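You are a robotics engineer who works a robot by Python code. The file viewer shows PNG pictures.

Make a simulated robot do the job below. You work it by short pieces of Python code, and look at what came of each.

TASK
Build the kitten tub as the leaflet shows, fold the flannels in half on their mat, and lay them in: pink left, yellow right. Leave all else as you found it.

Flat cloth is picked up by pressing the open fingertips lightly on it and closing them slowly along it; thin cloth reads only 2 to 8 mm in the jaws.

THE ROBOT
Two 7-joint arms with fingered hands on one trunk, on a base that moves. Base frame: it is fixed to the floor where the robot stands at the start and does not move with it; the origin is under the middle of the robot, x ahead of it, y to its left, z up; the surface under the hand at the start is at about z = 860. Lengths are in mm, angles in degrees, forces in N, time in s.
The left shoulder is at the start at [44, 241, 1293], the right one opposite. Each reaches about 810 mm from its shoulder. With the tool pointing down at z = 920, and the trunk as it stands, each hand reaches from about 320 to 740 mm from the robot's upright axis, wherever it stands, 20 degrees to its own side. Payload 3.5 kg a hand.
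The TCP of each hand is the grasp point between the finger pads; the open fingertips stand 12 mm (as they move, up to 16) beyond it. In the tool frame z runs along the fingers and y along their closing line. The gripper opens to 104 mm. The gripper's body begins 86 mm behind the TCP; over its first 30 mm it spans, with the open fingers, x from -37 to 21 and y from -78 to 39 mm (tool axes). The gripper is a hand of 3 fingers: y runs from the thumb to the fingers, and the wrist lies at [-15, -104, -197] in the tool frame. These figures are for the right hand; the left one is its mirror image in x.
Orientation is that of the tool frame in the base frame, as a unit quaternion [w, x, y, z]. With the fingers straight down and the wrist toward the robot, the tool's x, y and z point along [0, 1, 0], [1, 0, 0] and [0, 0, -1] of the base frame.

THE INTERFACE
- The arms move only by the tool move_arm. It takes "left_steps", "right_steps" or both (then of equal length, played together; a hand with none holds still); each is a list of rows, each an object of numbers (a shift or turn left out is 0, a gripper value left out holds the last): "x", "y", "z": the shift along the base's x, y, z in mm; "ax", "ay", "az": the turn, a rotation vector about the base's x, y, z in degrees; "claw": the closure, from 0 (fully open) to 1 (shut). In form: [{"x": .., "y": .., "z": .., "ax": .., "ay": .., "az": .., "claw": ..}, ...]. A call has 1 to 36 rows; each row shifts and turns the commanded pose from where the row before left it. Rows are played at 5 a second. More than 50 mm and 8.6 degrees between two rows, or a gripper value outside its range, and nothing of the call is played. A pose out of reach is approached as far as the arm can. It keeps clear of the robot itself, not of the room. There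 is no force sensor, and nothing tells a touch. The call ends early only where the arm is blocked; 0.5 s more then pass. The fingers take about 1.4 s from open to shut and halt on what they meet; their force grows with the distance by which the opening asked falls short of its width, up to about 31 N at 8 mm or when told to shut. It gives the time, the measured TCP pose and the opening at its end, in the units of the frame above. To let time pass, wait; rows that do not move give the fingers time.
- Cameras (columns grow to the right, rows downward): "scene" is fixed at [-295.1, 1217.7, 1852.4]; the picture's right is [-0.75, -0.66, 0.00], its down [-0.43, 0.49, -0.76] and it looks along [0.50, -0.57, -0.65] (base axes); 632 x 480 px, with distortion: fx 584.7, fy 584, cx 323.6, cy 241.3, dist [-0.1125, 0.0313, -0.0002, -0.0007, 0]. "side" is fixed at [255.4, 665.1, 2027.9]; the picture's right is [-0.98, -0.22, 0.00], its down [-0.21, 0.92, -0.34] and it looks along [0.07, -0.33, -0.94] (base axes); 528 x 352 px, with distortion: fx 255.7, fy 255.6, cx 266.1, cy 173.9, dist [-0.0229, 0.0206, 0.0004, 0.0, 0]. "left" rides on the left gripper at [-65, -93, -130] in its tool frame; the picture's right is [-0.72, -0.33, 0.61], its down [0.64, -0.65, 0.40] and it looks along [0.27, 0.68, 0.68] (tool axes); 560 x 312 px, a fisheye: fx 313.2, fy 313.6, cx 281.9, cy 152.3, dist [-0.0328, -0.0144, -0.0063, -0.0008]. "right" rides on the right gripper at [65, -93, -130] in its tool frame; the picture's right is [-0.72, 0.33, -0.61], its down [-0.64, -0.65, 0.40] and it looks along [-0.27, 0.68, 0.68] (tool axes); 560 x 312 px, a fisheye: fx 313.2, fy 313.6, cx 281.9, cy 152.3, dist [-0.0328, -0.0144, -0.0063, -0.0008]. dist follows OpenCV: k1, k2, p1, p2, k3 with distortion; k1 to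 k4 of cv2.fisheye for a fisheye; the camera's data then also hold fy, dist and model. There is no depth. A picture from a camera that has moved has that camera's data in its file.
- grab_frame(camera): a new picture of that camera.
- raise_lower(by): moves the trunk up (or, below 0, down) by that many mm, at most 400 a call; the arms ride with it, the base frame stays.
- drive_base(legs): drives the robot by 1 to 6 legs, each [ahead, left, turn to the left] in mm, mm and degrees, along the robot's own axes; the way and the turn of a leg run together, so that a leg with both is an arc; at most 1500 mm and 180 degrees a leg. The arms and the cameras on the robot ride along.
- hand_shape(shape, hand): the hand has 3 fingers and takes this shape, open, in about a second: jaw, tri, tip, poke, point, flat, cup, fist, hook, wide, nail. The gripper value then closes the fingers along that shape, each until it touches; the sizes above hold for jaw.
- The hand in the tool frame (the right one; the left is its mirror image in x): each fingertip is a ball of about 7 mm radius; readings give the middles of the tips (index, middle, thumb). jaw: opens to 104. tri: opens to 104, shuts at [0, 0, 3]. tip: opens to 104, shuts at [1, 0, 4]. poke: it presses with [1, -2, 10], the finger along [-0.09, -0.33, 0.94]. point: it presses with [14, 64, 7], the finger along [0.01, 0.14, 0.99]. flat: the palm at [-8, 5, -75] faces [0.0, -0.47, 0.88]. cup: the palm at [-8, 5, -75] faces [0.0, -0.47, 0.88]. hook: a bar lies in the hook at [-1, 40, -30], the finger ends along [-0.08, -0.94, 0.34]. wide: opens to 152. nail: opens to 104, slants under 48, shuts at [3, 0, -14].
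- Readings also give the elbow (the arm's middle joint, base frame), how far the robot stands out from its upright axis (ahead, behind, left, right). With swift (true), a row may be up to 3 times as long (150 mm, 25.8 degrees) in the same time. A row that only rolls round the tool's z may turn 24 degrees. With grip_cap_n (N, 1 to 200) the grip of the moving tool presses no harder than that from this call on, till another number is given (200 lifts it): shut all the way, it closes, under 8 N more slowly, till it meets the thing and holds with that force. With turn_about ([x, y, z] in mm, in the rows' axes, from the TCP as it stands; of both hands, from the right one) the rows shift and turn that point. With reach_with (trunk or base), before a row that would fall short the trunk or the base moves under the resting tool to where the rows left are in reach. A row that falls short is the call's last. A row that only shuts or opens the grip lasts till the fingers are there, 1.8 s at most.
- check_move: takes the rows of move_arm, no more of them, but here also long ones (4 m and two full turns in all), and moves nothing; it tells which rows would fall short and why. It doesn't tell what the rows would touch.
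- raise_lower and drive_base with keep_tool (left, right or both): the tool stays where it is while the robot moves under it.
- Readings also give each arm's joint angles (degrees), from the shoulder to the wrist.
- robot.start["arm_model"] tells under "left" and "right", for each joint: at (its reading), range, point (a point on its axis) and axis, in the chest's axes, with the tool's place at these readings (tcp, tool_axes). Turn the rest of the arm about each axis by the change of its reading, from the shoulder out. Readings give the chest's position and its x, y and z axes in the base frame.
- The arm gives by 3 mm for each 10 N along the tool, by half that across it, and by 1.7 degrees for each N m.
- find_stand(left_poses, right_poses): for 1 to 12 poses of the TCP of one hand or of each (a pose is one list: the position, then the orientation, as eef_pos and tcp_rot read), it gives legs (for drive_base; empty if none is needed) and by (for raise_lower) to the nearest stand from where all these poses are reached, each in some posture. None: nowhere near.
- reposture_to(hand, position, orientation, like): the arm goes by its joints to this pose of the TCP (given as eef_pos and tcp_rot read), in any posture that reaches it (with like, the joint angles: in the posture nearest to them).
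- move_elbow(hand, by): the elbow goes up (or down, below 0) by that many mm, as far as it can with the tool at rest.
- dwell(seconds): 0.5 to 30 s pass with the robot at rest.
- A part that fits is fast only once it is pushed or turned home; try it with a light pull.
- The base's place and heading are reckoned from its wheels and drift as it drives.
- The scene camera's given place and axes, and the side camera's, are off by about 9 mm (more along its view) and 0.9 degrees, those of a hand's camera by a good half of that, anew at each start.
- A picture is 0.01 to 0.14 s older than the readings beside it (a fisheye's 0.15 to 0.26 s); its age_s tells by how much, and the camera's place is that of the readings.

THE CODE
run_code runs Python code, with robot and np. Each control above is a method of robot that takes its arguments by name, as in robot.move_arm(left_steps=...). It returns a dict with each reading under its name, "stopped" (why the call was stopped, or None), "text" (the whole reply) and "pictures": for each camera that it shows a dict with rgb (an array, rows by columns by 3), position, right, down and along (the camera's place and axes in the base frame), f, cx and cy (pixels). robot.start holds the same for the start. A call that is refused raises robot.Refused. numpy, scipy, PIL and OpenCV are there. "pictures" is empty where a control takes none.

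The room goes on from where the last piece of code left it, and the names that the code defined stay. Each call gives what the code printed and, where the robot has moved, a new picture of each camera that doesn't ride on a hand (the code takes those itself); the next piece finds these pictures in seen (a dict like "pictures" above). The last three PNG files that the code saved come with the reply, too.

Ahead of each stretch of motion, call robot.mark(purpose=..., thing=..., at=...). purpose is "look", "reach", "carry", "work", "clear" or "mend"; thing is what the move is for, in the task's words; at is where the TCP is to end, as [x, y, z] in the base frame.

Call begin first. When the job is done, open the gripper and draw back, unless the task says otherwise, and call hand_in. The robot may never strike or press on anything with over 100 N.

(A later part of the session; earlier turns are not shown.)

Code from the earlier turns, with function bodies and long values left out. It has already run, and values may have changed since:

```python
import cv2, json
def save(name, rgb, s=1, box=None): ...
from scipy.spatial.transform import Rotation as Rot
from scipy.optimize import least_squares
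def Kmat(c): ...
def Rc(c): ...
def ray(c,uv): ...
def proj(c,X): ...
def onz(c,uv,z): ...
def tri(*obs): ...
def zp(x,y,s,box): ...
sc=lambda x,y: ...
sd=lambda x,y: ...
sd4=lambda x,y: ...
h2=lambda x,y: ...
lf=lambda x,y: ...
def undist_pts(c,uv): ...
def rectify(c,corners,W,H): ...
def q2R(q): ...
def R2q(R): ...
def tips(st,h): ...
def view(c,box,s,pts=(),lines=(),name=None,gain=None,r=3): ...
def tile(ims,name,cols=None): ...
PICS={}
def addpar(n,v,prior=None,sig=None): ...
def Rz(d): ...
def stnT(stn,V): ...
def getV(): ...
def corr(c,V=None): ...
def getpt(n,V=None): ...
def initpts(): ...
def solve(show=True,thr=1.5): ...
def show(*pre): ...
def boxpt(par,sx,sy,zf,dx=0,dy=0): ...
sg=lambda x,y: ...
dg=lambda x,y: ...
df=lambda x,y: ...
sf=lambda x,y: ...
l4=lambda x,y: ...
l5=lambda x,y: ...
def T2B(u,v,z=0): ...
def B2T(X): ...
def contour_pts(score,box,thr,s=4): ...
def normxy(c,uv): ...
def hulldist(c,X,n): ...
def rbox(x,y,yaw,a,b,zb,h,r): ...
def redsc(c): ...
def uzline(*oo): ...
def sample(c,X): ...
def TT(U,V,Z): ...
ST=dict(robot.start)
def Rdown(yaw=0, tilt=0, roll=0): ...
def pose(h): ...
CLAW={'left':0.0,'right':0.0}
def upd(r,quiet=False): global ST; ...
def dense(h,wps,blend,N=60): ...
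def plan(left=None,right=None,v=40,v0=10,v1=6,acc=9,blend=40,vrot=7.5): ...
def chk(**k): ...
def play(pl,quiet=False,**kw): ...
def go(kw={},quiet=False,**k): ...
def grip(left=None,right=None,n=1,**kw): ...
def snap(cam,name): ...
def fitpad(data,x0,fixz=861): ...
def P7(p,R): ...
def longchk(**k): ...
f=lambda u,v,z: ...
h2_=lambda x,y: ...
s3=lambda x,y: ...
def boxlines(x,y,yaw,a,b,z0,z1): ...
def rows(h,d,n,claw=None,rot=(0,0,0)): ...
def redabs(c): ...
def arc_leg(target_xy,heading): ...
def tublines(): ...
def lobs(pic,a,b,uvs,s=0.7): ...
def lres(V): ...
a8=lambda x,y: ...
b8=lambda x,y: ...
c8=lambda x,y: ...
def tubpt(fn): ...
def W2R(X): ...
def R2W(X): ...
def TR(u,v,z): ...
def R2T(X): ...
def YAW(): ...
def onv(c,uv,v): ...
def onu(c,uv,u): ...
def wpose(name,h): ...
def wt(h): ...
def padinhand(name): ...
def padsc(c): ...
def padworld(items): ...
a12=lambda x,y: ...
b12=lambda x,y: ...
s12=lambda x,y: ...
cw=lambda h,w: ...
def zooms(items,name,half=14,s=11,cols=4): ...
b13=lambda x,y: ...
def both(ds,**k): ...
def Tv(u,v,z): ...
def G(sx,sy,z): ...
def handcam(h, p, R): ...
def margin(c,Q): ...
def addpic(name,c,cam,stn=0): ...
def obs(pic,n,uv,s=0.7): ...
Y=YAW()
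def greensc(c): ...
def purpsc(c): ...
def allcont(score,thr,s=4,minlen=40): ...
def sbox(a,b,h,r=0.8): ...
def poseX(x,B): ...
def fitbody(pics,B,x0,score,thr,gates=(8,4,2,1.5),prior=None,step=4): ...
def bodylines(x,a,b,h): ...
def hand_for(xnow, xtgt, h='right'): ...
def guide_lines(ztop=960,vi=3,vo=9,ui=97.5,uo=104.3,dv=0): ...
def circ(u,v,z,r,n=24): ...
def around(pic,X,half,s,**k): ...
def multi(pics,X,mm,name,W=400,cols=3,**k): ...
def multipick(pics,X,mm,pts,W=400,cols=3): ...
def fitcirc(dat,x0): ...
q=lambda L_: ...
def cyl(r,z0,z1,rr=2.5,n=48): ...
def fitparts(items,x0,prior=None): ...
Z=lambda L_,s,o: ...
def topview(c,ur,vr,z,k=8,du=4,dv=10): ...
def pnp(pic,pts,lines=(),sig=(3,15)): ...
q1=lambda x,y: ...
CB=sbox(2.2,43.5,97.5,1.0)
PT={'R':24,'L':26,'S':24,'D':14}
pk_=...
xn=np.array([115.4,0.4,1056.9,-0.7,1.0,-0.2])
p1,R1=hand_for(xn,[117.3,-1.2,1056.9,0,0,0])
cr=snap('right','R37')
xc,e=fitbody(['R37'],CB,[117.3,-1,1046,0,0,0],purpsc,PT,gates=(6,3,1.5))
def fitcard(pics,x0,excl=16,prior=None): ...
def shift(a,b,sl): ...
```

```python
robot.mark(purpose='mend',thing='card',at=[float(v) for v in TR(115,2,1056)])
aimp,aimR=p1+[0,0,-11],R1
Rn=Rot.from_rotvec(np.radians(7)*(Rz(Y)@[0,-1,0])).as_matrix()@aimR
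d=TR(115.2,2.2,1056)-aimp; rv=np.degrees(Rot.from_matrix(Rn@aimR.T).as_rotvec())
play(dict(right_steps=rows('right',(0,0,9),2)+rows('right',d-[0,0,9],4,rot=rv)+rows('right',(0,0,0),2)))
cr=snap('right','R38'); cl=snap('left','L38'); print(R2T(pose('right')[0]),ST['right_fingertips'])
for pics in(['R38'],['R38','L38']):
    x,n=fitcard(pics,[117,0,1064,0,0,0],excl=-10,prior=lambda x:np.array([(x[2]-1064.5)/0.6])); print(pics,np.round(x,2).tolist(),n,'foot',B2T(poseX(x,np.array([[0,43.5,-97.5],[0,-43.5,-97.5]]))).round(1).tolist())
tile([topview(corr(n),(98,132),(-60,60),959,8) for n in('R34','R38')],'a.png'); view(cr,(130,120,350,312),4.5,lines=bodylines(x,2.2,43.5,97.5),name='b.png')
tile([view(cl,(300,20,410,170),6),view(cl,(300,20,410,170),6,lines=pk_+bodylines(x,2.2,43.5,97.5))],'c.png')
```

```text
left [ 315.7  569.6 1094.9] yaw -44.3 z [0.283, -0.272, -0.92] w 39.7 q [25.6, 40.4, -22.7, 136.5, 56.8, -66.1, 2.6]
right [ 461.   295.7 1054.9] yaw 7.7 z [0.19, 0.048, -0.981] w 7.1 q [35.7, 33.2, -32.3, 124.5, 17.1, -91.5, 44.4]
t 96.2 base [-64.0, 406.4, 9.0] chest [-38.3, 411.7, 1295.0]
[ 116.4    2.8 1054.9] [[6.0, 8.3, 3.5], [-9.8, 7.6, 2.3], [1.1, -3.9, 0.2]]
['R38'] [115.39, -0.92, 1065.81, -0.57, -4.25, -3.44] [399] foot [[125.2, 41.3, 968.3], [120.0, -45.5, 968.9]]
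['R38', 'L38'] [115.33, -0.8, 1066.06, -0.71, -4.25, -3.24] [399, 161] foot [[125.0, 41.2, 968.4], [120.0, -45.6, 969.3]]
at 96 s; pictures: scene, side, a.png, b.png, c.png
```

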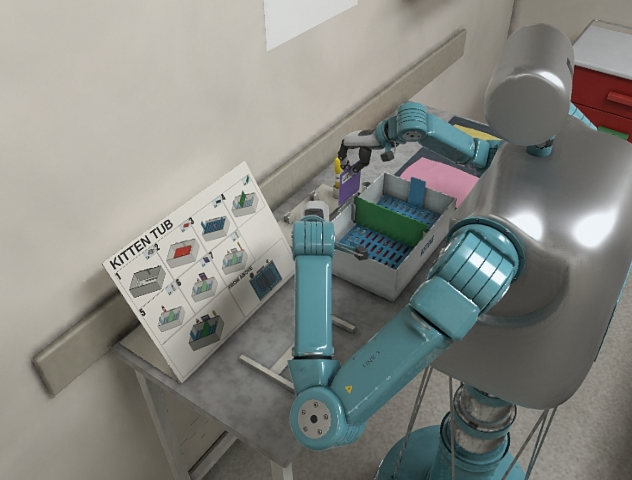

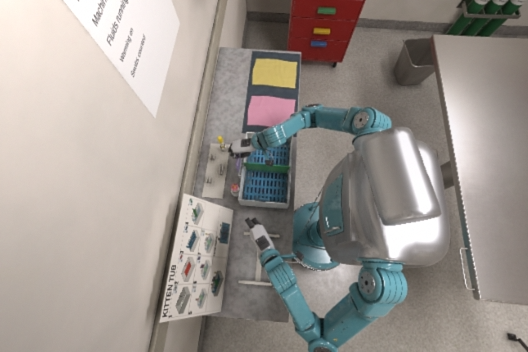

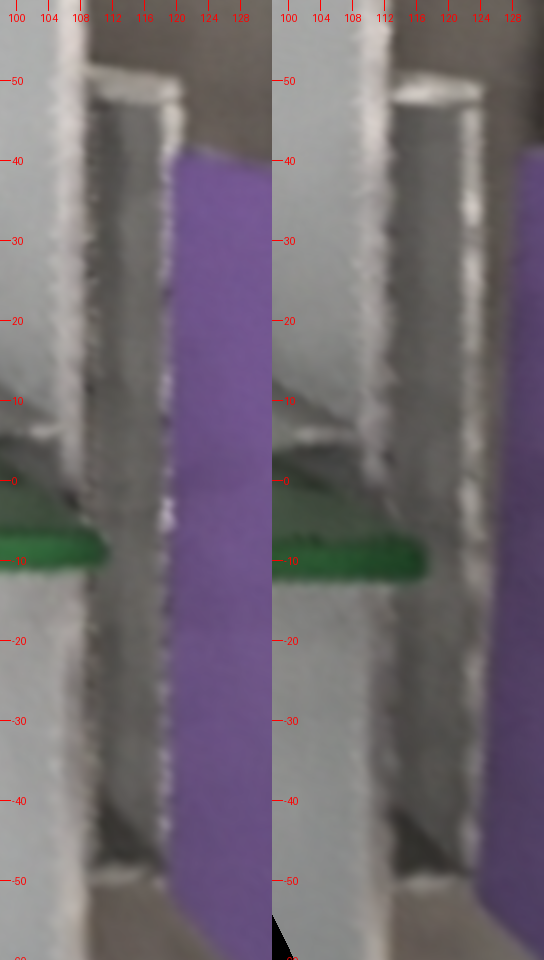

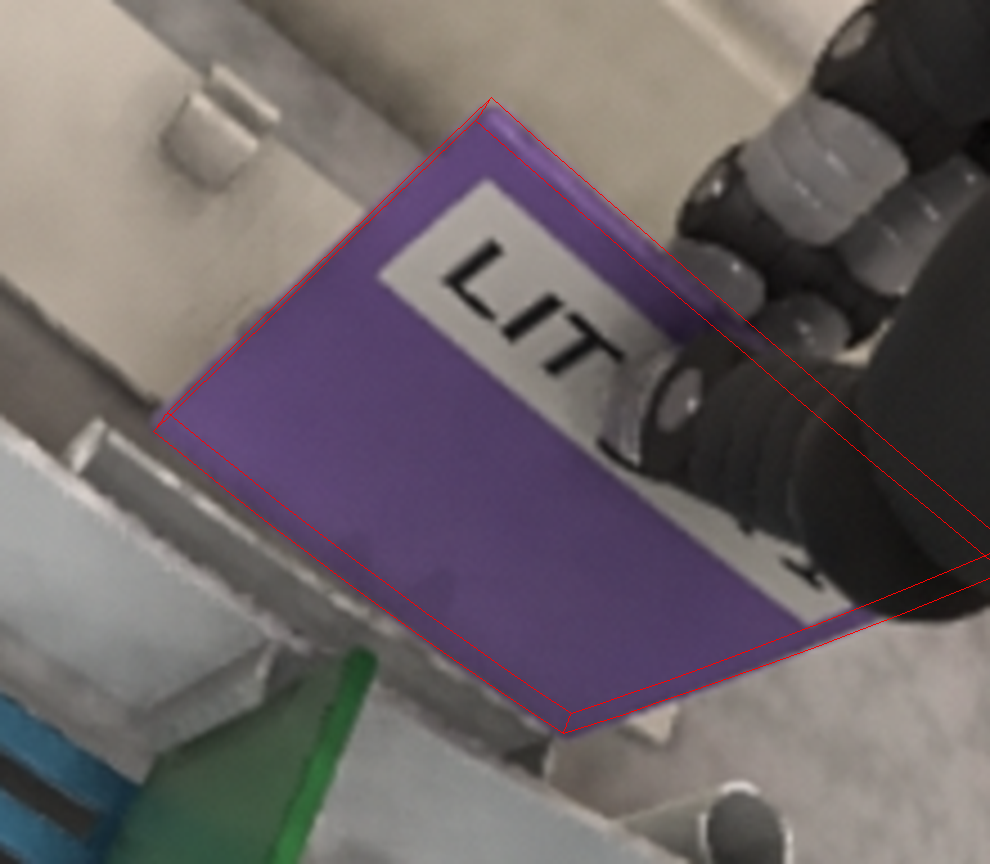

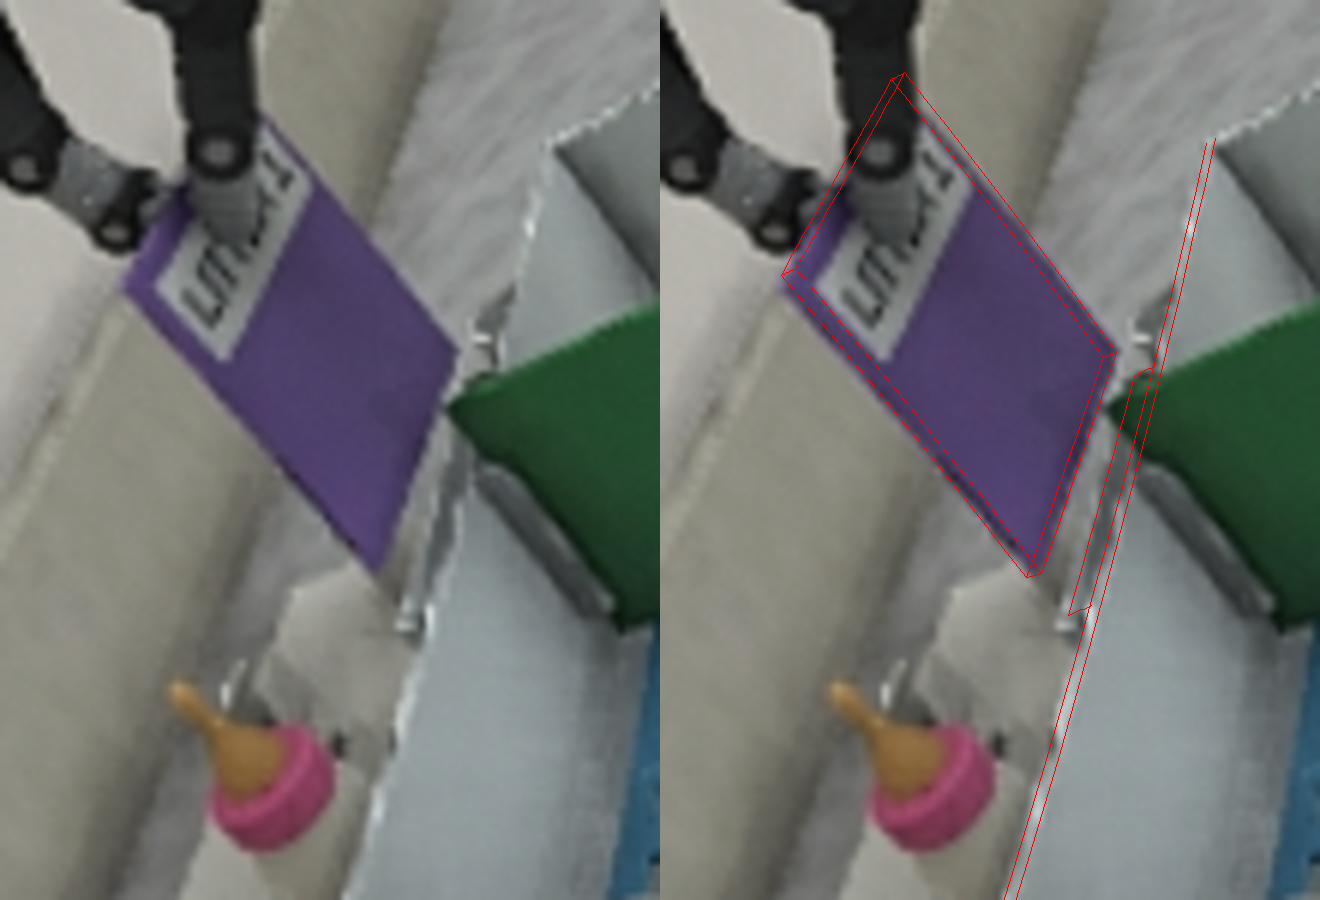

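```python
def cardstep(xn,xt,n=3,zero=2):
    p1,R1=hand_for(np.array(xn),xt); p,R=pose('right')
    play(dict(right_steps=rows('right',p1-p,n,rot=np.degrees(Rot.from_matrix(R1@R.T).as_rotvec()))+rows('right',(0,0,0),zero))); return p1
def cardlook(k,z,excl=-10):
    global cr,cl
    cr=snap('right','R%d'%k); cl=snap('left','L%d'%k); print(R2T(pose('right')[0]),ST['right_fingertips'])
    for pics in(['R%d'%k],['R%d'%k,'L%d'%k]):
        x,n=fitcard(pics,[118,-1,z,0,0,0],excl=excl,prior=lambda x:np.array([(x[2]-z)/0.6])); print(pics,np.round(x,2).tolist(),n,'foot',B2T(poseX(x,np.array([[0,43.5,-97.5],[0,-43.5,-97.5]]))).round(1).tolist())
    topview(cr,(98,132),(-60,60),959,8).save('a.png'); view(cr,(130,120,350,312),4.5,lines=bodylines(x,2.2,43.5,97.5),name='b.png')
    tile([view(cl,(300,20,410,170),6),view(cl,(300,20,410,170),6,lines=pk_+bodylines(x,2.2,43.5,97.5))],'c.png'); return x
cardstep([115.35,-0.85,1066,-0.65,-4.25,-3.3],[118.2,-1.1,1062,0,0,0])
x=cardlook(39,1062)
```

```text
left [ 315.6  569.5 1094.9] yaw -44.3 z [0.283, -0.272, -0.92] w 39.7 q [25.6, 40.4, -22.7, 136.5, 56.8, -66.1, 2.6]
right [ 462.3  296.9 1051.3] yaw 10.7 z [0.114, 0.063, -0.991] w 7.1 q [37.4, 33.1, -30.9, 121.0, 23.8, -91.1, 40.9]
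t 97.3 base [-64.0, 406.4, 9.0] chest [-38.4, 411.6, 1295.0]
[ 117.9    3.8 1051.3] [[6.0, 8.3, 3.5], [-9.2, 7.7, 2.2], [1.1, -3.9, 0.2]]
['R39'] [118.54, 0.58, 1061.74, 0.56, 0.02, -0.43] [402] foot [[118.8, 45.0, 964.7], [118.2, -42.0, 963.8]]
['R39', 'L39'] [119.13, 0.54, 1061.27, 0.48, 0.21, -0.51] [402, 133] foot [[119.2, 44.9, 964.1], [118.4, -42.1, 963.4]]
at 97 s; pictures: scene, side, a.png, b.png, c.png
```

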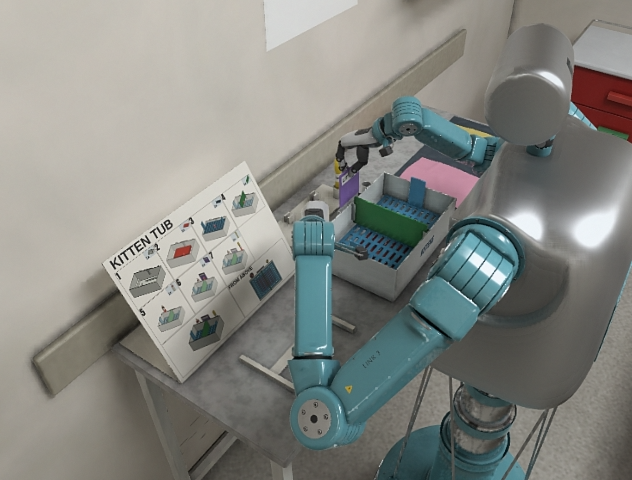

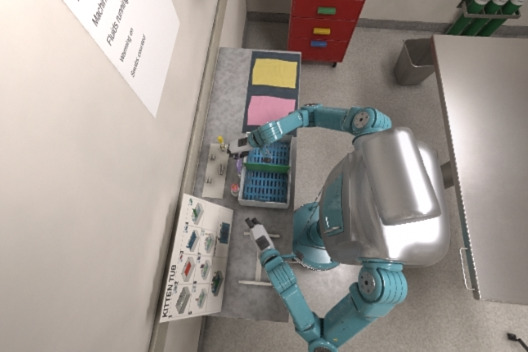

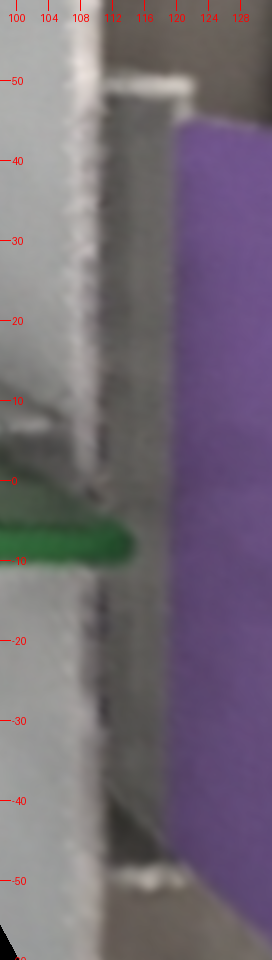

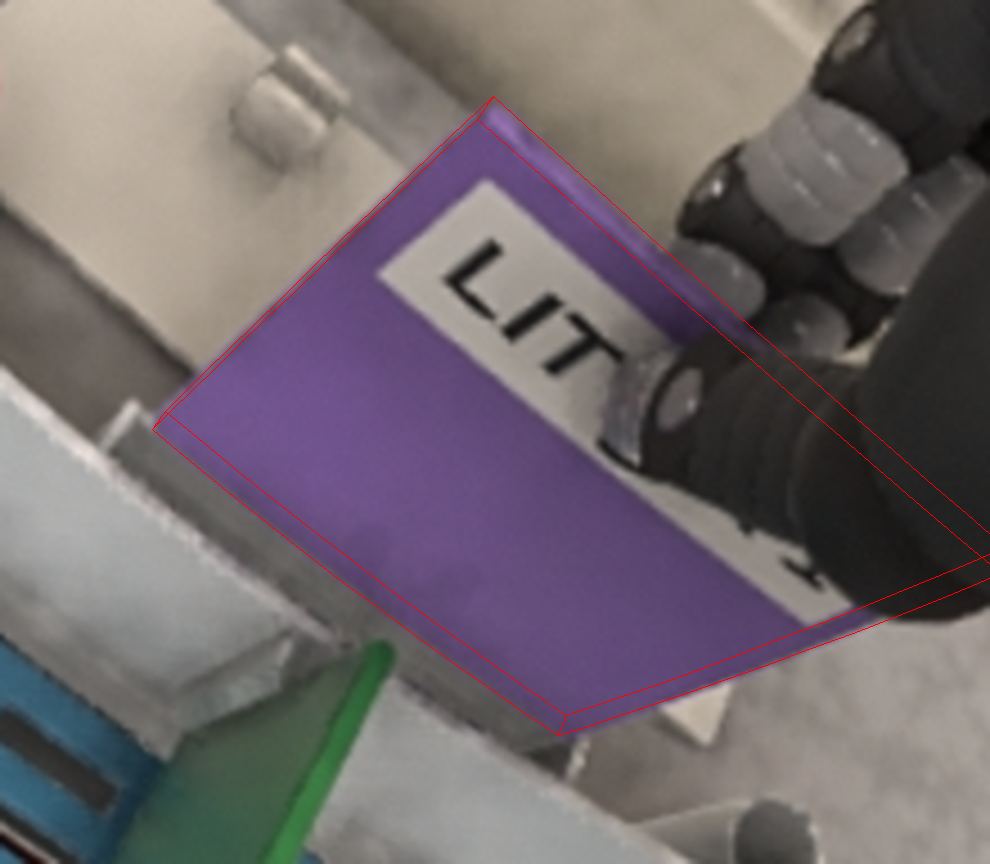

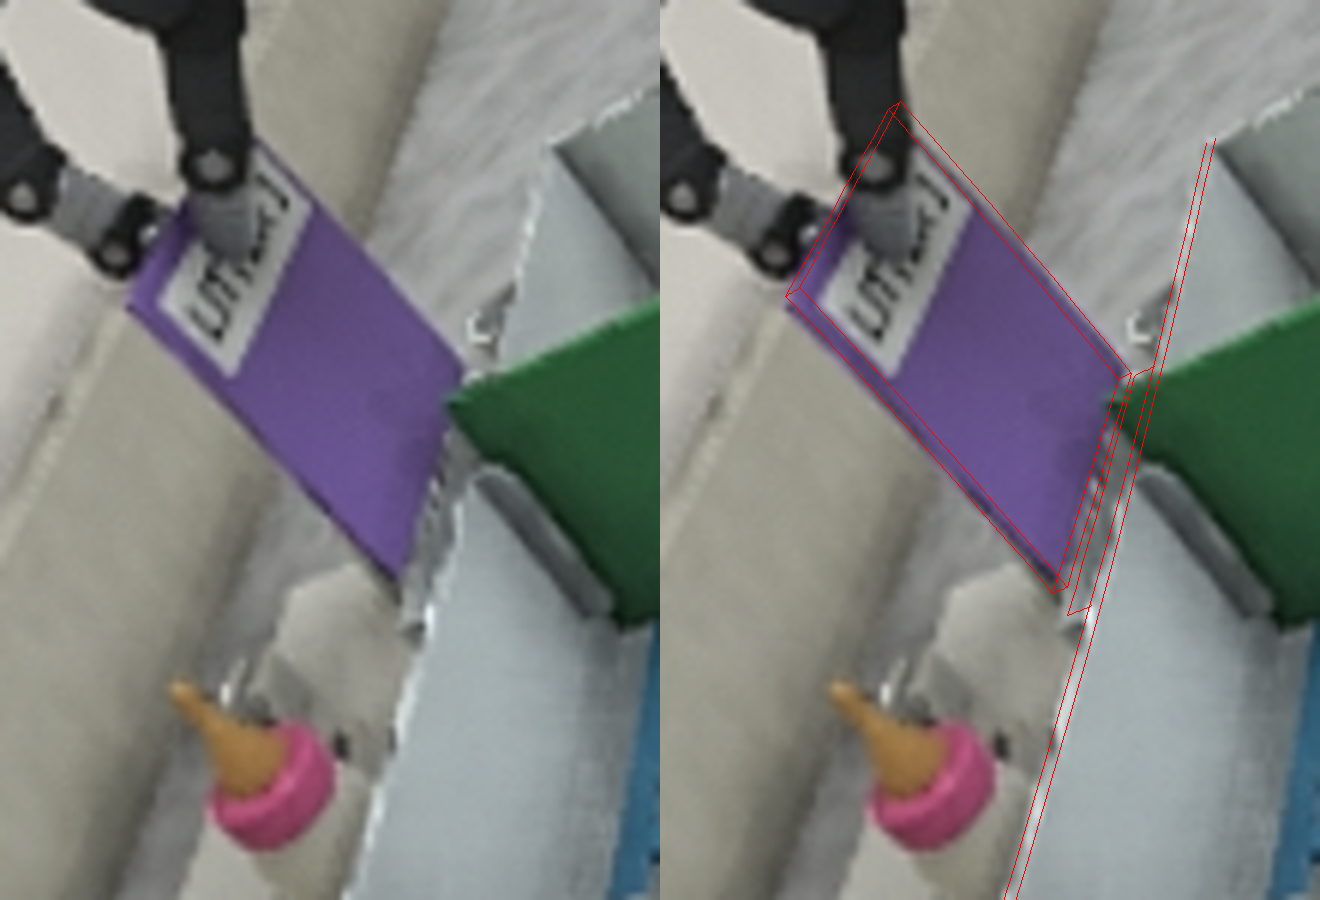

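```python
robot.mark(purpose='carry',thing='card',at=[float(v) for v in TR(116,2,1005)])
d=Tv(-2.1,-1.2,0); z0_=pose('right')[0][2]
play(dict(right_steps=rows('right',d+[0,0,-2],1,rot=(0,0,0.45))+rows('right',(0,0,-11),4)+rows('right',(0,0,0),1))); print('aim z',z0_-13)
x=cardlook(40,1049,excl=16)
```

```text
left [ 315.6  569.6 1094.8] yaw -44.3 z [0.283, -0.272, -0.92] w 39.7 q [25.6, 40.4, -22.7, 136.5, 56.8, -66.1, 2.6]
right [ 461.   296.2 1038. ] yaw 11.1 z [0.114, 0.064, -0.991] w 7.1 q [35.3, 33.8, -31.1, 120.8, 23.1, -88.6, 40.6]
t 98.6 base [-63.9, 406.4, 9.0] chest [-38.4, 411.7, 1295.0]
aim z 1038.3
[ 116.5    3.3 1038. ] [[4.1, 8.6, 2.8], [-9.2, 7.7, 2.2], [1.1, -3.9, 0.2]]
['R40'] [118.62, -2.77, 1046.4, 1.29, 3.08, -0.28] [240] foot [[113.6, 42.9, 950.0], [113.1, -44.1, 948.1]]
['R40', 'L40'] [118.81, -2.8, 1046.1, 1.12, 2.58, -0.85] [240, 65] foot [[115.1, 42.6, 949.6], [113.8, -44.3, 947.9]]
at 99 s; pictures: scene, side, a.png, b.png, c.png
```

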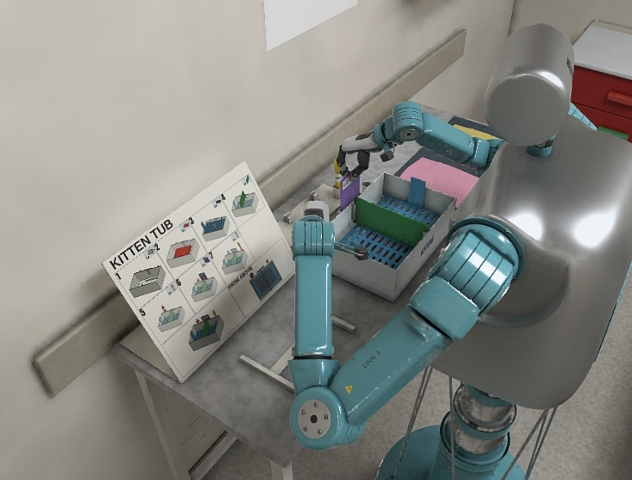

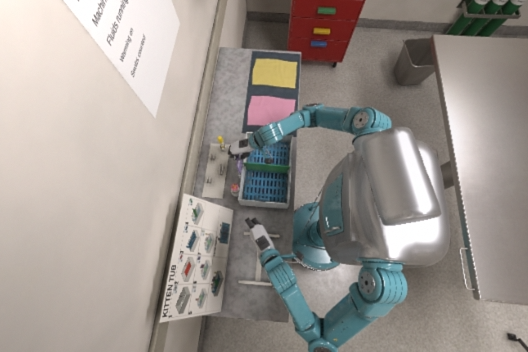

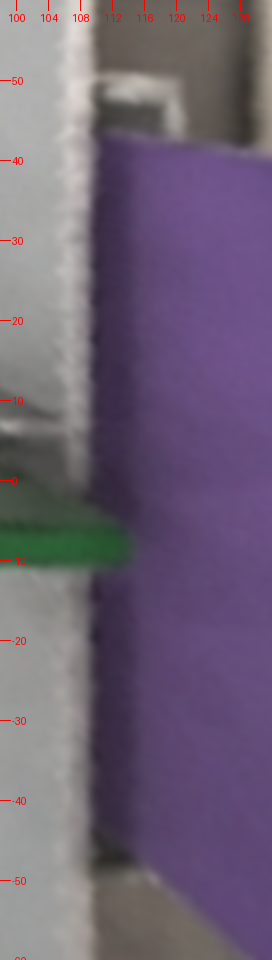

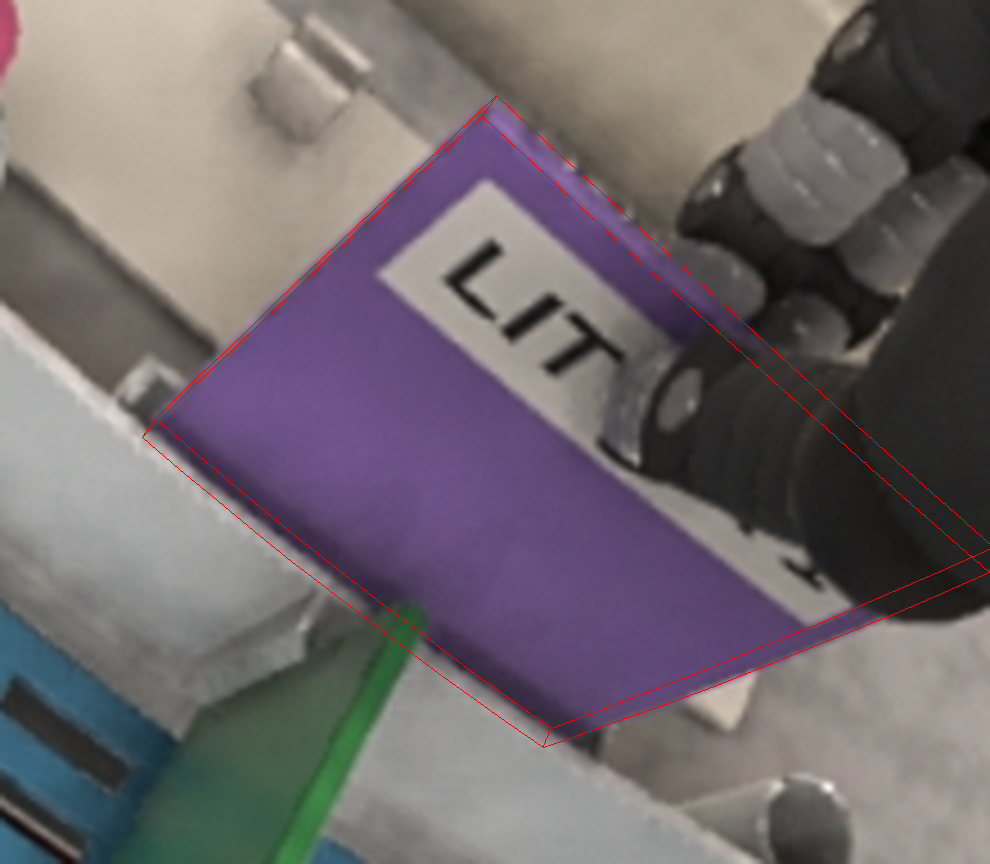

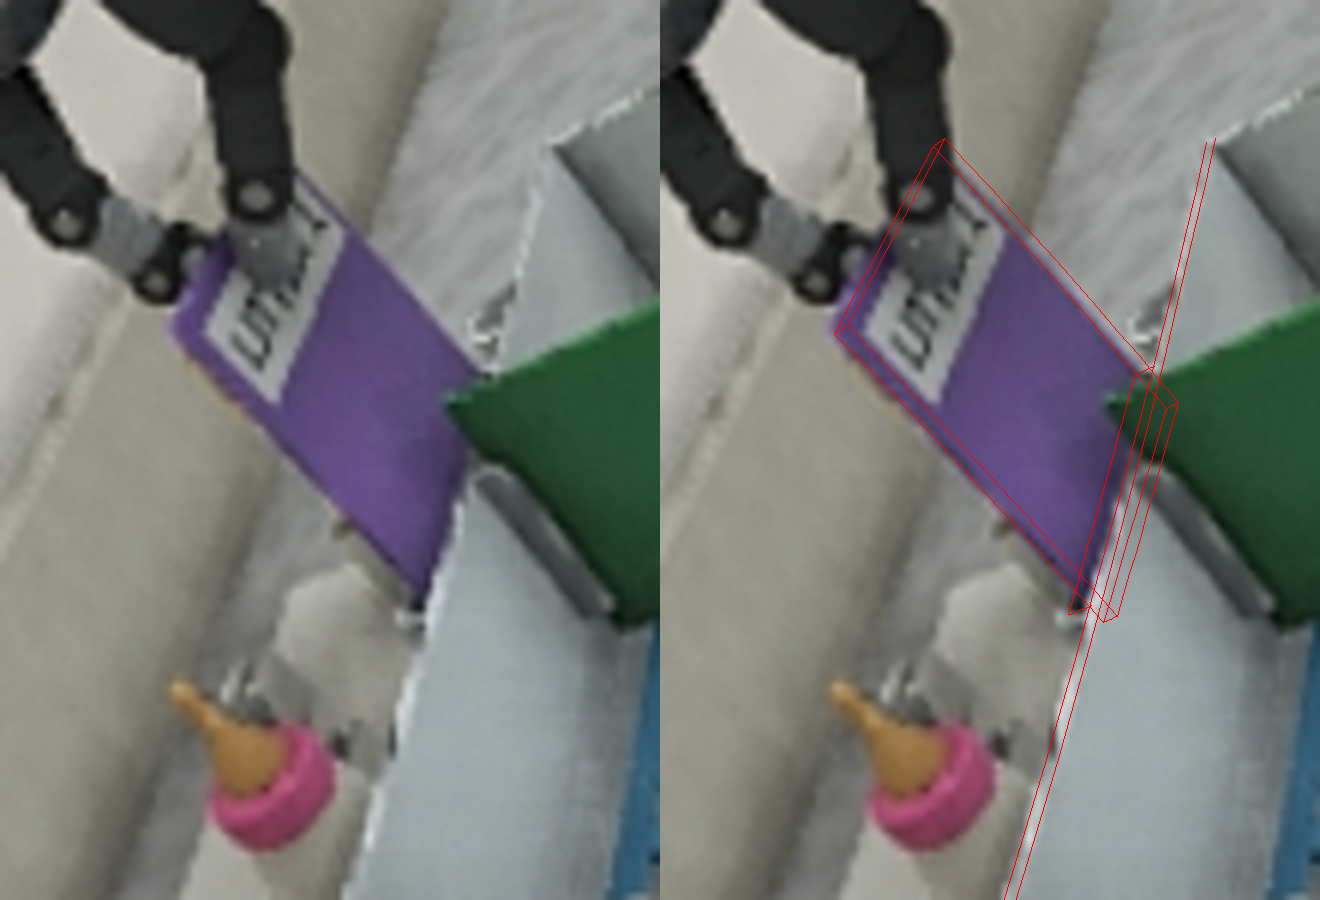

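```python
import inspect
print(pose('right'), pose('left'), CLAW)
print(list(PICS.keys()))
```

```text
(array([ 461. ,  296.2, 1038. ]), array([[-0.2,  1. ,  0.1],
       [ 1. ,  0.2,  0.1],
       [ 0. ,  0.1, -1. ]])) (array([ 315.6,  569.6, 1094.8]), array([[ 0.7,  0.7,  0.3],
       [ 0.7, -0.6, -0.3],
       [ 0. ,  0.4, -0.9]])) {'left': 0.6154, 'right': 1.0}
['S0', 'D0', 'L0', 'R0', 'R1', 'S1', 'D1', 'R2', 'S2', 'R3', 'S3', 'D3', 'R4', 'S4', 'D4', 'R5', 'S5', 'R6', 'S6', 'R7', 'R8', 'L8', 'S8', 'D8', 'R9', 'D9', 'R10', 'R11', 'R12', 'D12', 'S12', 'R13', 'L13', 'S13', 'R14', 'L14', 'R15', 'L15', 'S15', 'R16', 'L16', 'S16', 'R17', 'L17', 'R18', 'L18', 'R19', 'L19', 'S19', 'D19', 'R20', 'L20', 'R21', 'L21', 'R22', 'L22', 'R23', 'L23', 'R24', 'L24', 'R25', 'L25', 'R26', 'R27', 'L27', 'R28', 'L28', 'R29', 'L29', 'R30', 'R31', 'R32', 'L32', 'R33', 'L33', 'R34', 'L34', 'R35', 'L35', 'R36', 'L36', 'R37', 'L37', 'R38', 'L38', 'R39', 'L39', 'R40', 'L40']
at 99 s; pictures: none, as the robot has not moved
```

```python
robot.mark(purpose="carry",thing="card",at=[461,296,1008])
p0,R0=pose('right')
play(dict(right_steps=rows('right',(0,0,-23),5)+rows('right',(0,0,0),1)))
print(pose('right')[0], 'aim', p0[2]-23)
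cR=snap('right','R41'); cL=snap('left','L41')
tile([view(cR,(0,0,560,312),1.6),view(cL,(0,0,560,312),1.6)],'a.png',1)
```

```text
left [ 315.6  569.5 1094.8] yaw -44.3 z [0.283, -0.272, -0.92] w 39.7 q [25.6, 40.4, -22.7, 136.5, 56.8, -66.1, 2.6]
right [ 460.7  295.1 1014.1] yaw 11.1 z [0.114, 0.064, -0.991] w 7.1 q [32.4, 33.9, -31.9, 119.4, 21.0, -84.8, 40.7]
t 99.9 base [-64.0, 406.4, 9.0] chest [-38.4, 411.6, 1295.0]
[ 460.7  295.1 1014.1] aim 1015.0
at 100 s; pictures: scene, side, a.png
```

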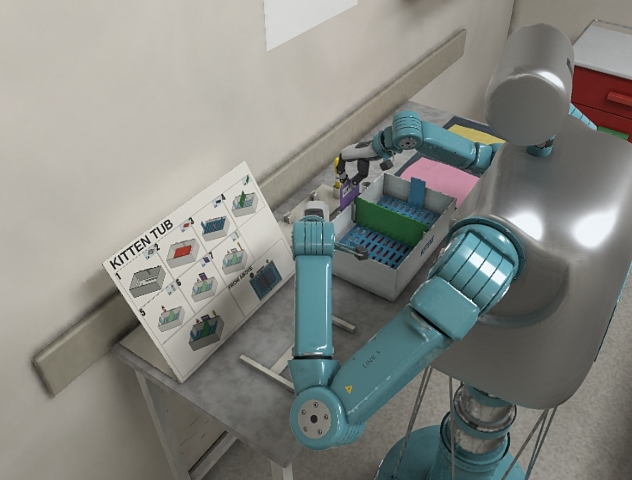

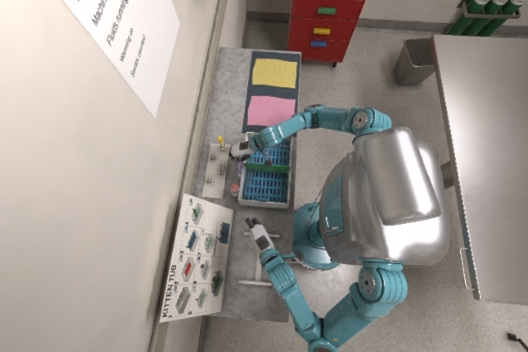

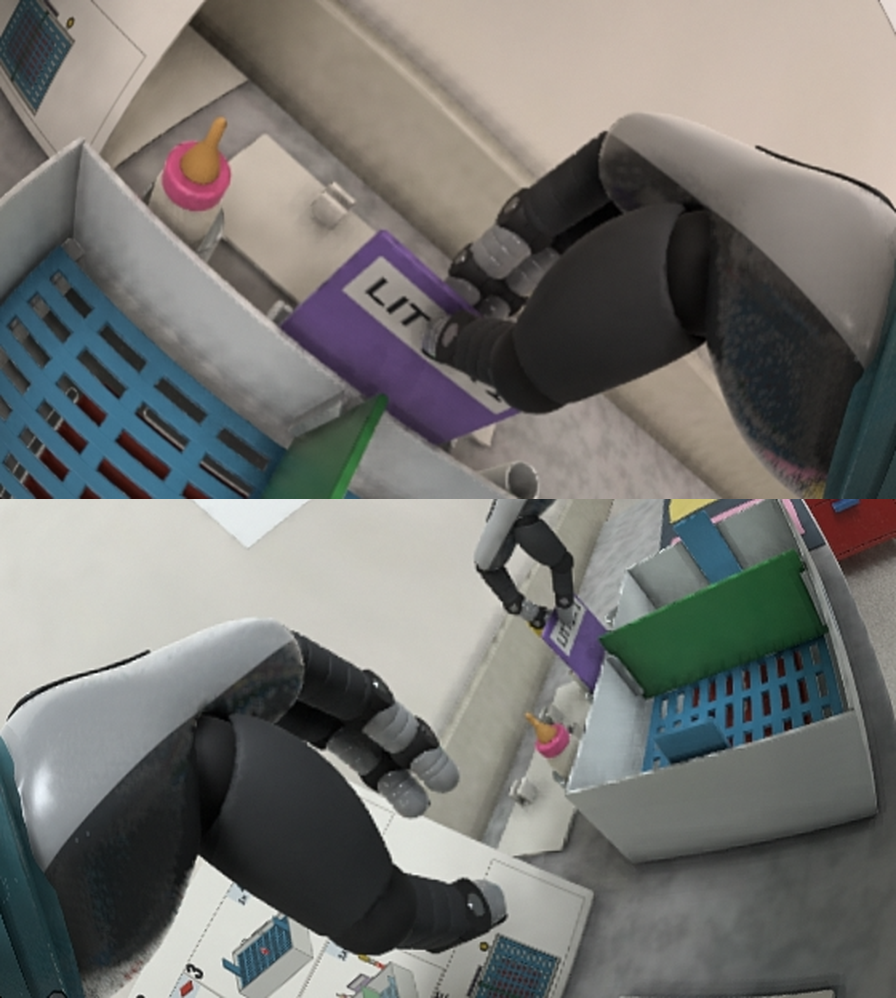

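```python
p0,R0=pose('right')
play(dict(right_steps=rows('right',(0,0,-10),4)+rows('right',(0,0,0),1)))
print(pose('right')[0], 'aim', 1005)
cR=snap('right','R42'); cL=snap('left','L42')
tile([view(cR,(0,0,560,312),1.6),view(cL,(0,0,560,312),1.6)],'a.png',1)
```

```text
left [ 315.6  569.6 1094.8] yaw -44.3 z [0.283, -0.272, -0.92] w 39.7 q [25.6, 40.4, -22.7, 136.5, 56.8, -66.1, 2.6]
right [ 459.3  295.2 1003.9] yaw 11.1 z [0.114, 0.064, -0.991] w 7.1 q [31.2, 33.9, -32.3, 118.7, 19.9, -83.1, 40.8]
t 101.2 base [-64.0, 406.4, 9.0] chest [-38.4, 411.7, 1295.0]
[ 459.3  295.2 1003.9] aim 1005
at 101 s; pictures: scene, side, a.png
```

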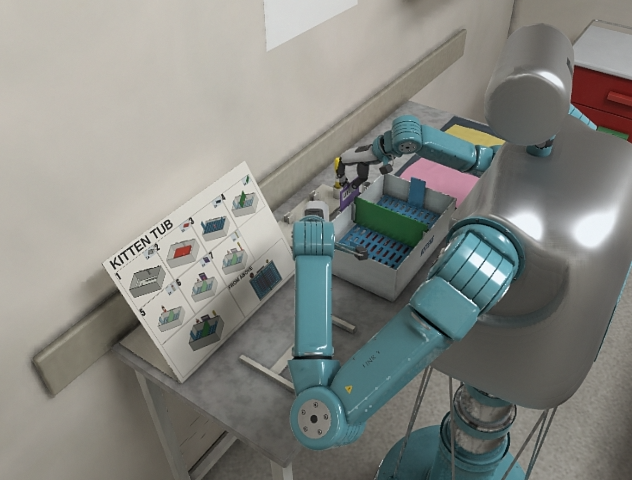

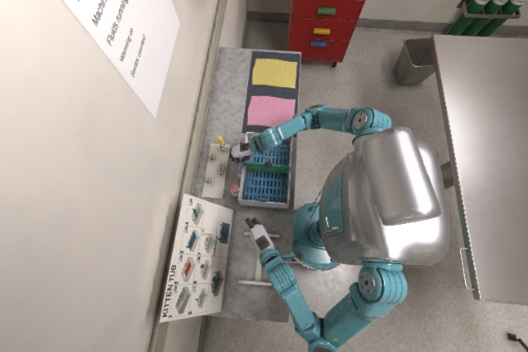

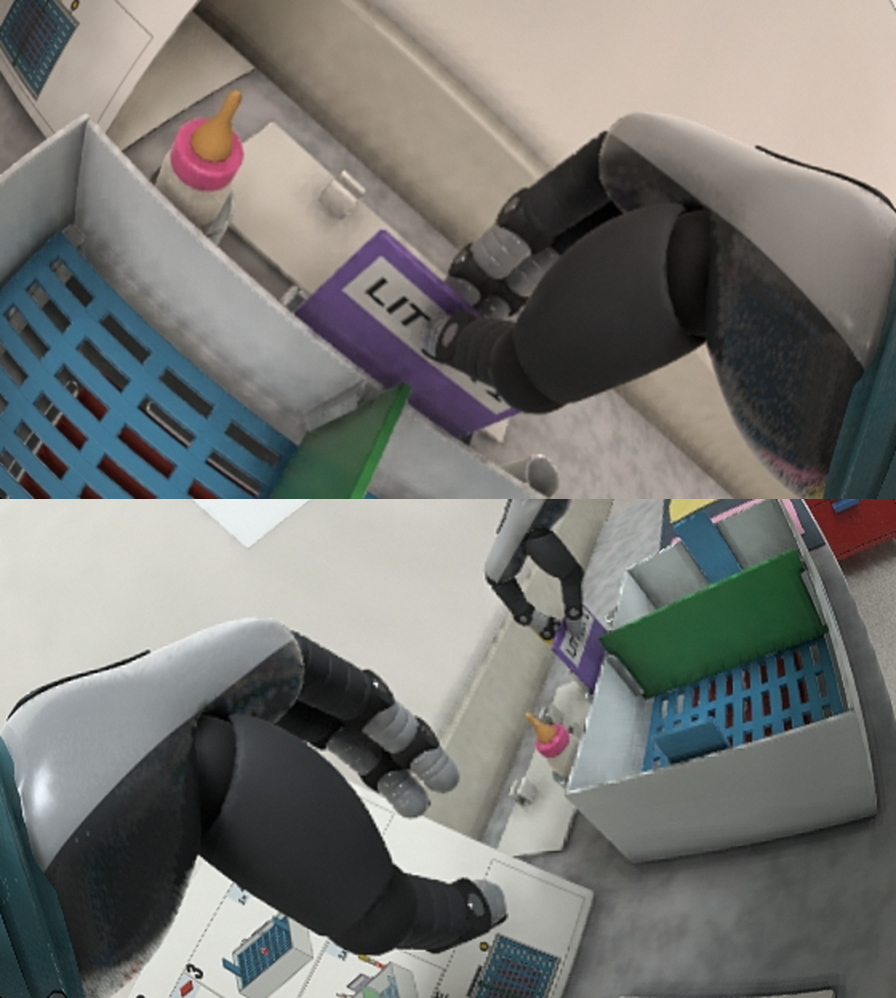

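```python
p0,R0=pose('right')
play(dict(right_steps=rows('right',(0,0,-6),3)+rows('right',(0,0,0),1)))
print(pose('right')[0], 'aim', 998.2)
cR=snap('right','R43'); cL=snap('left','L43')
tile([view(cR,(0,0,560,312),1.6),view(cL,(0,0,560,312),1.6)],'a.png',1)
```

```text
left [ 315.7  569.3 1093.5] yaw -44.3 z [0.283, -0.272, -0.92] w 39.7 q [25.6, 40.4, -22.7, 136.5, 56.8, -66.0, 2.5]
right [ 461.3  295.1 1002.9] yaw 11.1 z [0.12, 0.067, -0.991] w 7.1 q [30.8, 34.0, -32.3, 118.6, 19.6, -82.4, 40.8]
t 102.1 base [-64.0, 406.4, 9.0] chest [-39.5, 412.2, 1295.1]
[ 461.3  295.1 1002.9] aim 998.2
at 102 s; pictures: scene, side, a.png
```

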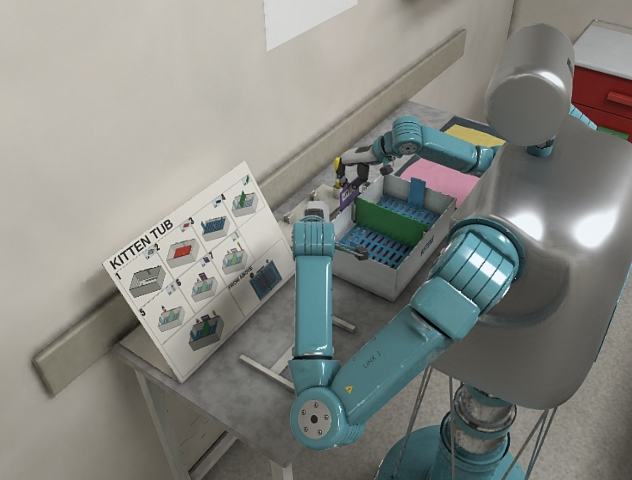

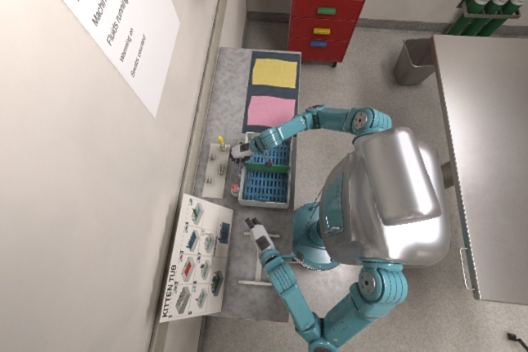

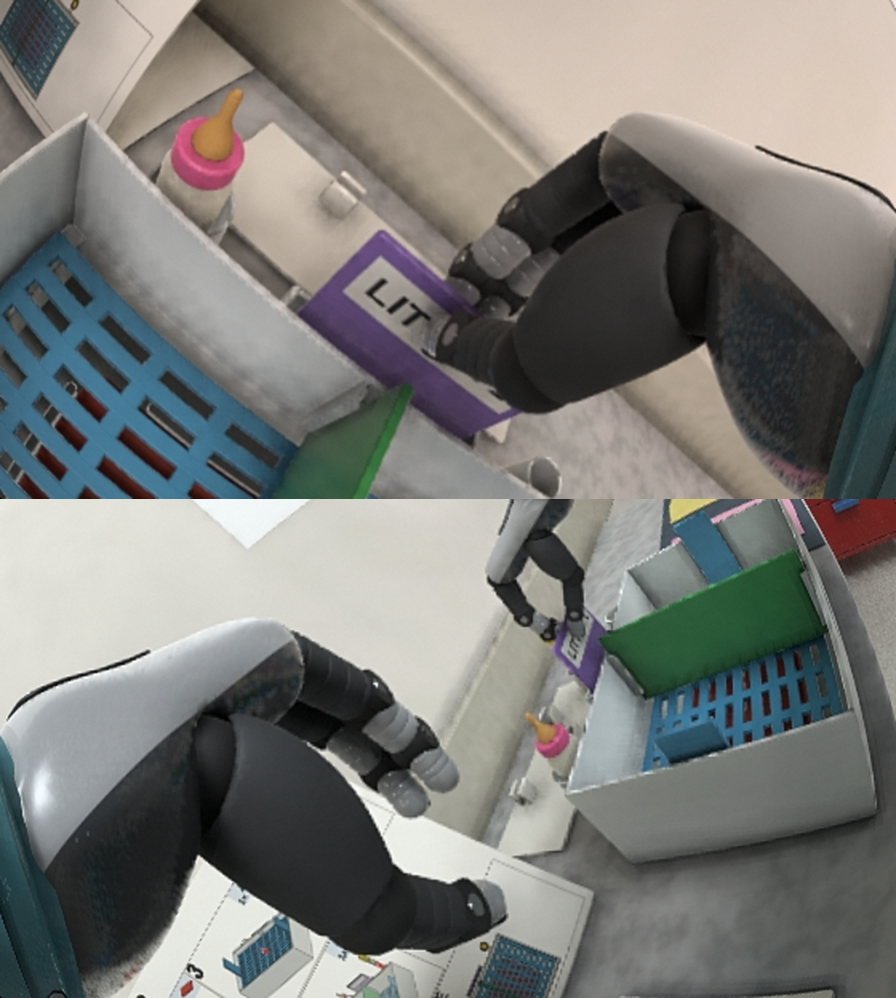

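```python
X=T2B(127,-111,945)
def vis(X,mm=30):
    out=[]
    for n in PICS:
        c=corr(n); d=X-c['position']
        if d@c['along']<=0: continue
        u=proj(c,X); H,W=c['rgb'].shape[:2]
        if 3<u[0]<W-3 and 3<u[1]<H-3: out.append((n,int(np.linalg.norm(d))))
    return out
print(vis(X))
multi(['R16','R17','R18','R34','R36','R38','R40','R41','R42'],X,32,'a.png',W=380,cols=3)
```

```text
[('S0', 1596), ('D0', 1212), ('S1', 1596), ('D1', 1212), ('S2', 1596), ('S3', 1596), ('D3', 1212), ('S4', 1596), ('D4', 1212), ('S5', 1596), ('S6', 1596), ('R8', 332), ('S8', 1596), ('D8', 1212), ('R9', 295), ('D9', 1212), ('R10', 290), ('R11', 289), ('R12', 368), ('D12', 1212), ('S12', 1596), ('L13', 796), ('S13', 1596), ('L14', 790), ('L15', 798), ('S15', 1596), ('R16', 335), ('L16', 474), ('S16', 1596), ('R17', 316), ('L17', 461), ('R18', 284), ('L18', 439), ('L19', 581), ('S19', 1596), ('D19', 1212), ('L20', 582), ('L21', 582), ('L22', 582), ('L23', 582), ('L24', 582), ('L25', 582), ('L27', 582), ('L28', 582), ('L29', 582), ('L32', 582), ('L33', 582), ('R34', 312), ('L34', 582), ('R35', 303), ('L35', 582), ('R36', 305), ('L36', 581), ('R37', 299), ('L37', 582), ('L38', 582), ('L39', 582), ('R40', 293), ('L40', 582), ('R41', 276), ('L41', 582), ('R42', 271), ('L42', 581), ('R43', 270), ('L43', 582)]
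at 102 s; pictures: a.png
```

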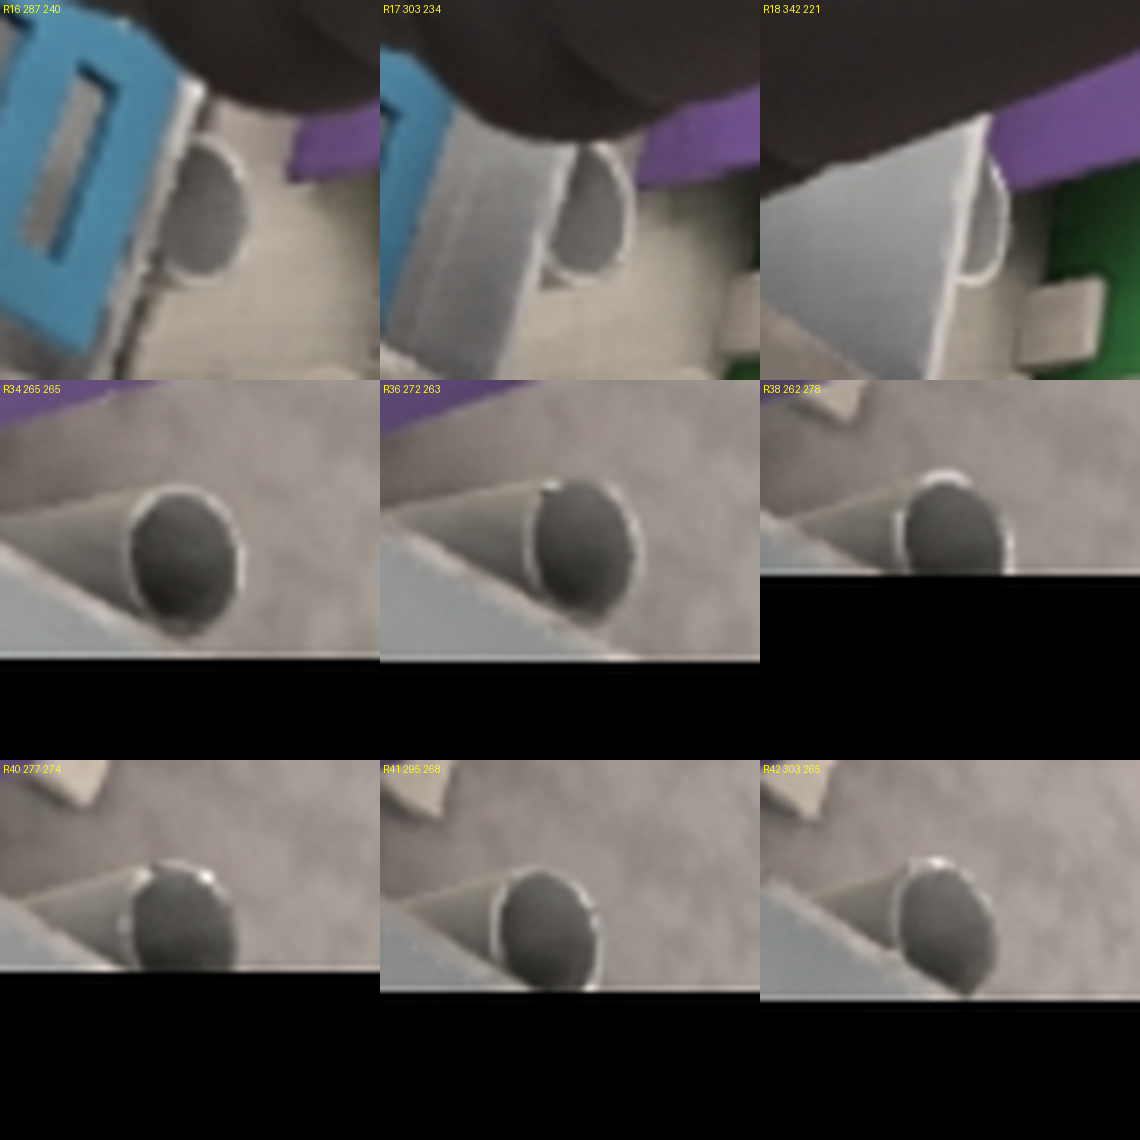

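```python
pics=['R16','R17','R18','R34','R36','R38','R40','R41','R42']
pts={'R16':[(205,137),(232,158),(246,190),(249,225),(238,262),(220,280),(197,286),(172,280)],
'R17':[(610,160),(626,190),(630,225),(622,257),(603,277),(580,282),(558,274)],
'R18':[(996,170),(1005,205),(1005,245),(992,274),(968,283)],
'R34':[(175,488),(205,494),(228,518),(241,555),(238,595),(222,622),(128,540),(133,512),(150,495),(131,580)],
'R36':[(550,487),(580,478),(612,490),(632,520),(639,555),(632,592),(529,545),(533,580),(533,512)],
'R38':[(945,474),(968,480),(922,483),(903,508),(899,535),(1009,555),(1002,520)],
'R40':[(146,876),(175,864),(206,877),(228,903),(128,915),(130,950)],
'R41':[(496,920),(502,893),(520,873),(545,868),(575,885),(594,915),(599,950),(595,982),(500,952)],
'R42':[(937,861),(910,869),(897,895),(895,925),(965,872),(986,900)]}
dat=multipick(pics,X,32,pts,W=380,cols=3)
x,res=fitcirc(dat,[127,-111,945,12]); print(x,res)
Xt=T2B(223.7,-110.8,935); print(vis(Xt))
multi(pics,X,32,'a.png',W=380,cols=3,lines=[circ(*x)])
```

```text
[ 131.1 -111.3  942.8   13.2] [ 0.3  0.3  0.4  0.4  0.1 -0.2 -0.5 -1.   0.2 -0.3 -0.5 -0.5 -0.2  0.1  0.2 -1.4 -1.3 -1.3 -0.9  0.5  1.2  1.3  1.3  1.1  0.6 -0.1 -0.2 -0.6  0.2
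 -0.5  1.3 -0.1 -1.5 -1.8 -1.8 -1.6  2.7  2.   2.3 -1.8 -2.2 -0.5  0.8  1.6 -1.  -1.8  0.4  1.1  1.5  1.3 -0.1 -0.4 -2.7 -2.3 -0.8  1.4  3.4  3.7
  3.8  2.6 -2.7 -0.4 -0.9 -0.3  0.2 -0.3  0.1]
[('S0', 1642), ('D0', 1237), ('S1', 1642), ('D1', 1237), ('S2', 1642), ('S3', 1642), ('D3', 1237), ('S4', 1642), ('D4', 1237), ('S5', 1642), ('S6', 1642), ('R8', 407), ('S8', 1642), ('D8', 1237), ('R9', 375), ('D9', 1237), ('R10', 371), ('R11', 371), ('R12', 441), ('D12', 1237), ('S12', 1642), ('L13', 826), ('S13', 1642), ('L14', 820), ('L15', 829), ('S15', 1642), ('R16', 405), ('L16', 525), ('S16', 1642), ('R17', 388), ('L17', 513), ('R18', 361), ('L18', 493), ('L19', 632), ('S19', 1642), ('D19', 1237), ('L20', 632), ('L21', 632), ('L22', 632), ('L23', 632), ('L24', 633), ('L25', 633), ('L27', 633), ('L28', 633), ('L29', 632), ('R31', 247), ('R32', 247), ('L32', 632), ('R33', 286), ('L33', 633), ('R34', 364), ('L34', 633), ('R35', 356), ('L35', 632), ('R36', 358), ('L36', 632), ('R37', 353), ('L37', 633), ('R38', 363), ('L38', 632), ('R39', 358), ('L39', 632), ('R40', 351), ('L40', 632), ('R41', 336), ('L41', 632), ('R42', 331), ('L42', 632), ('R43', 331), ('L43', 633)]
at 102 s; pictures: a.png
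```

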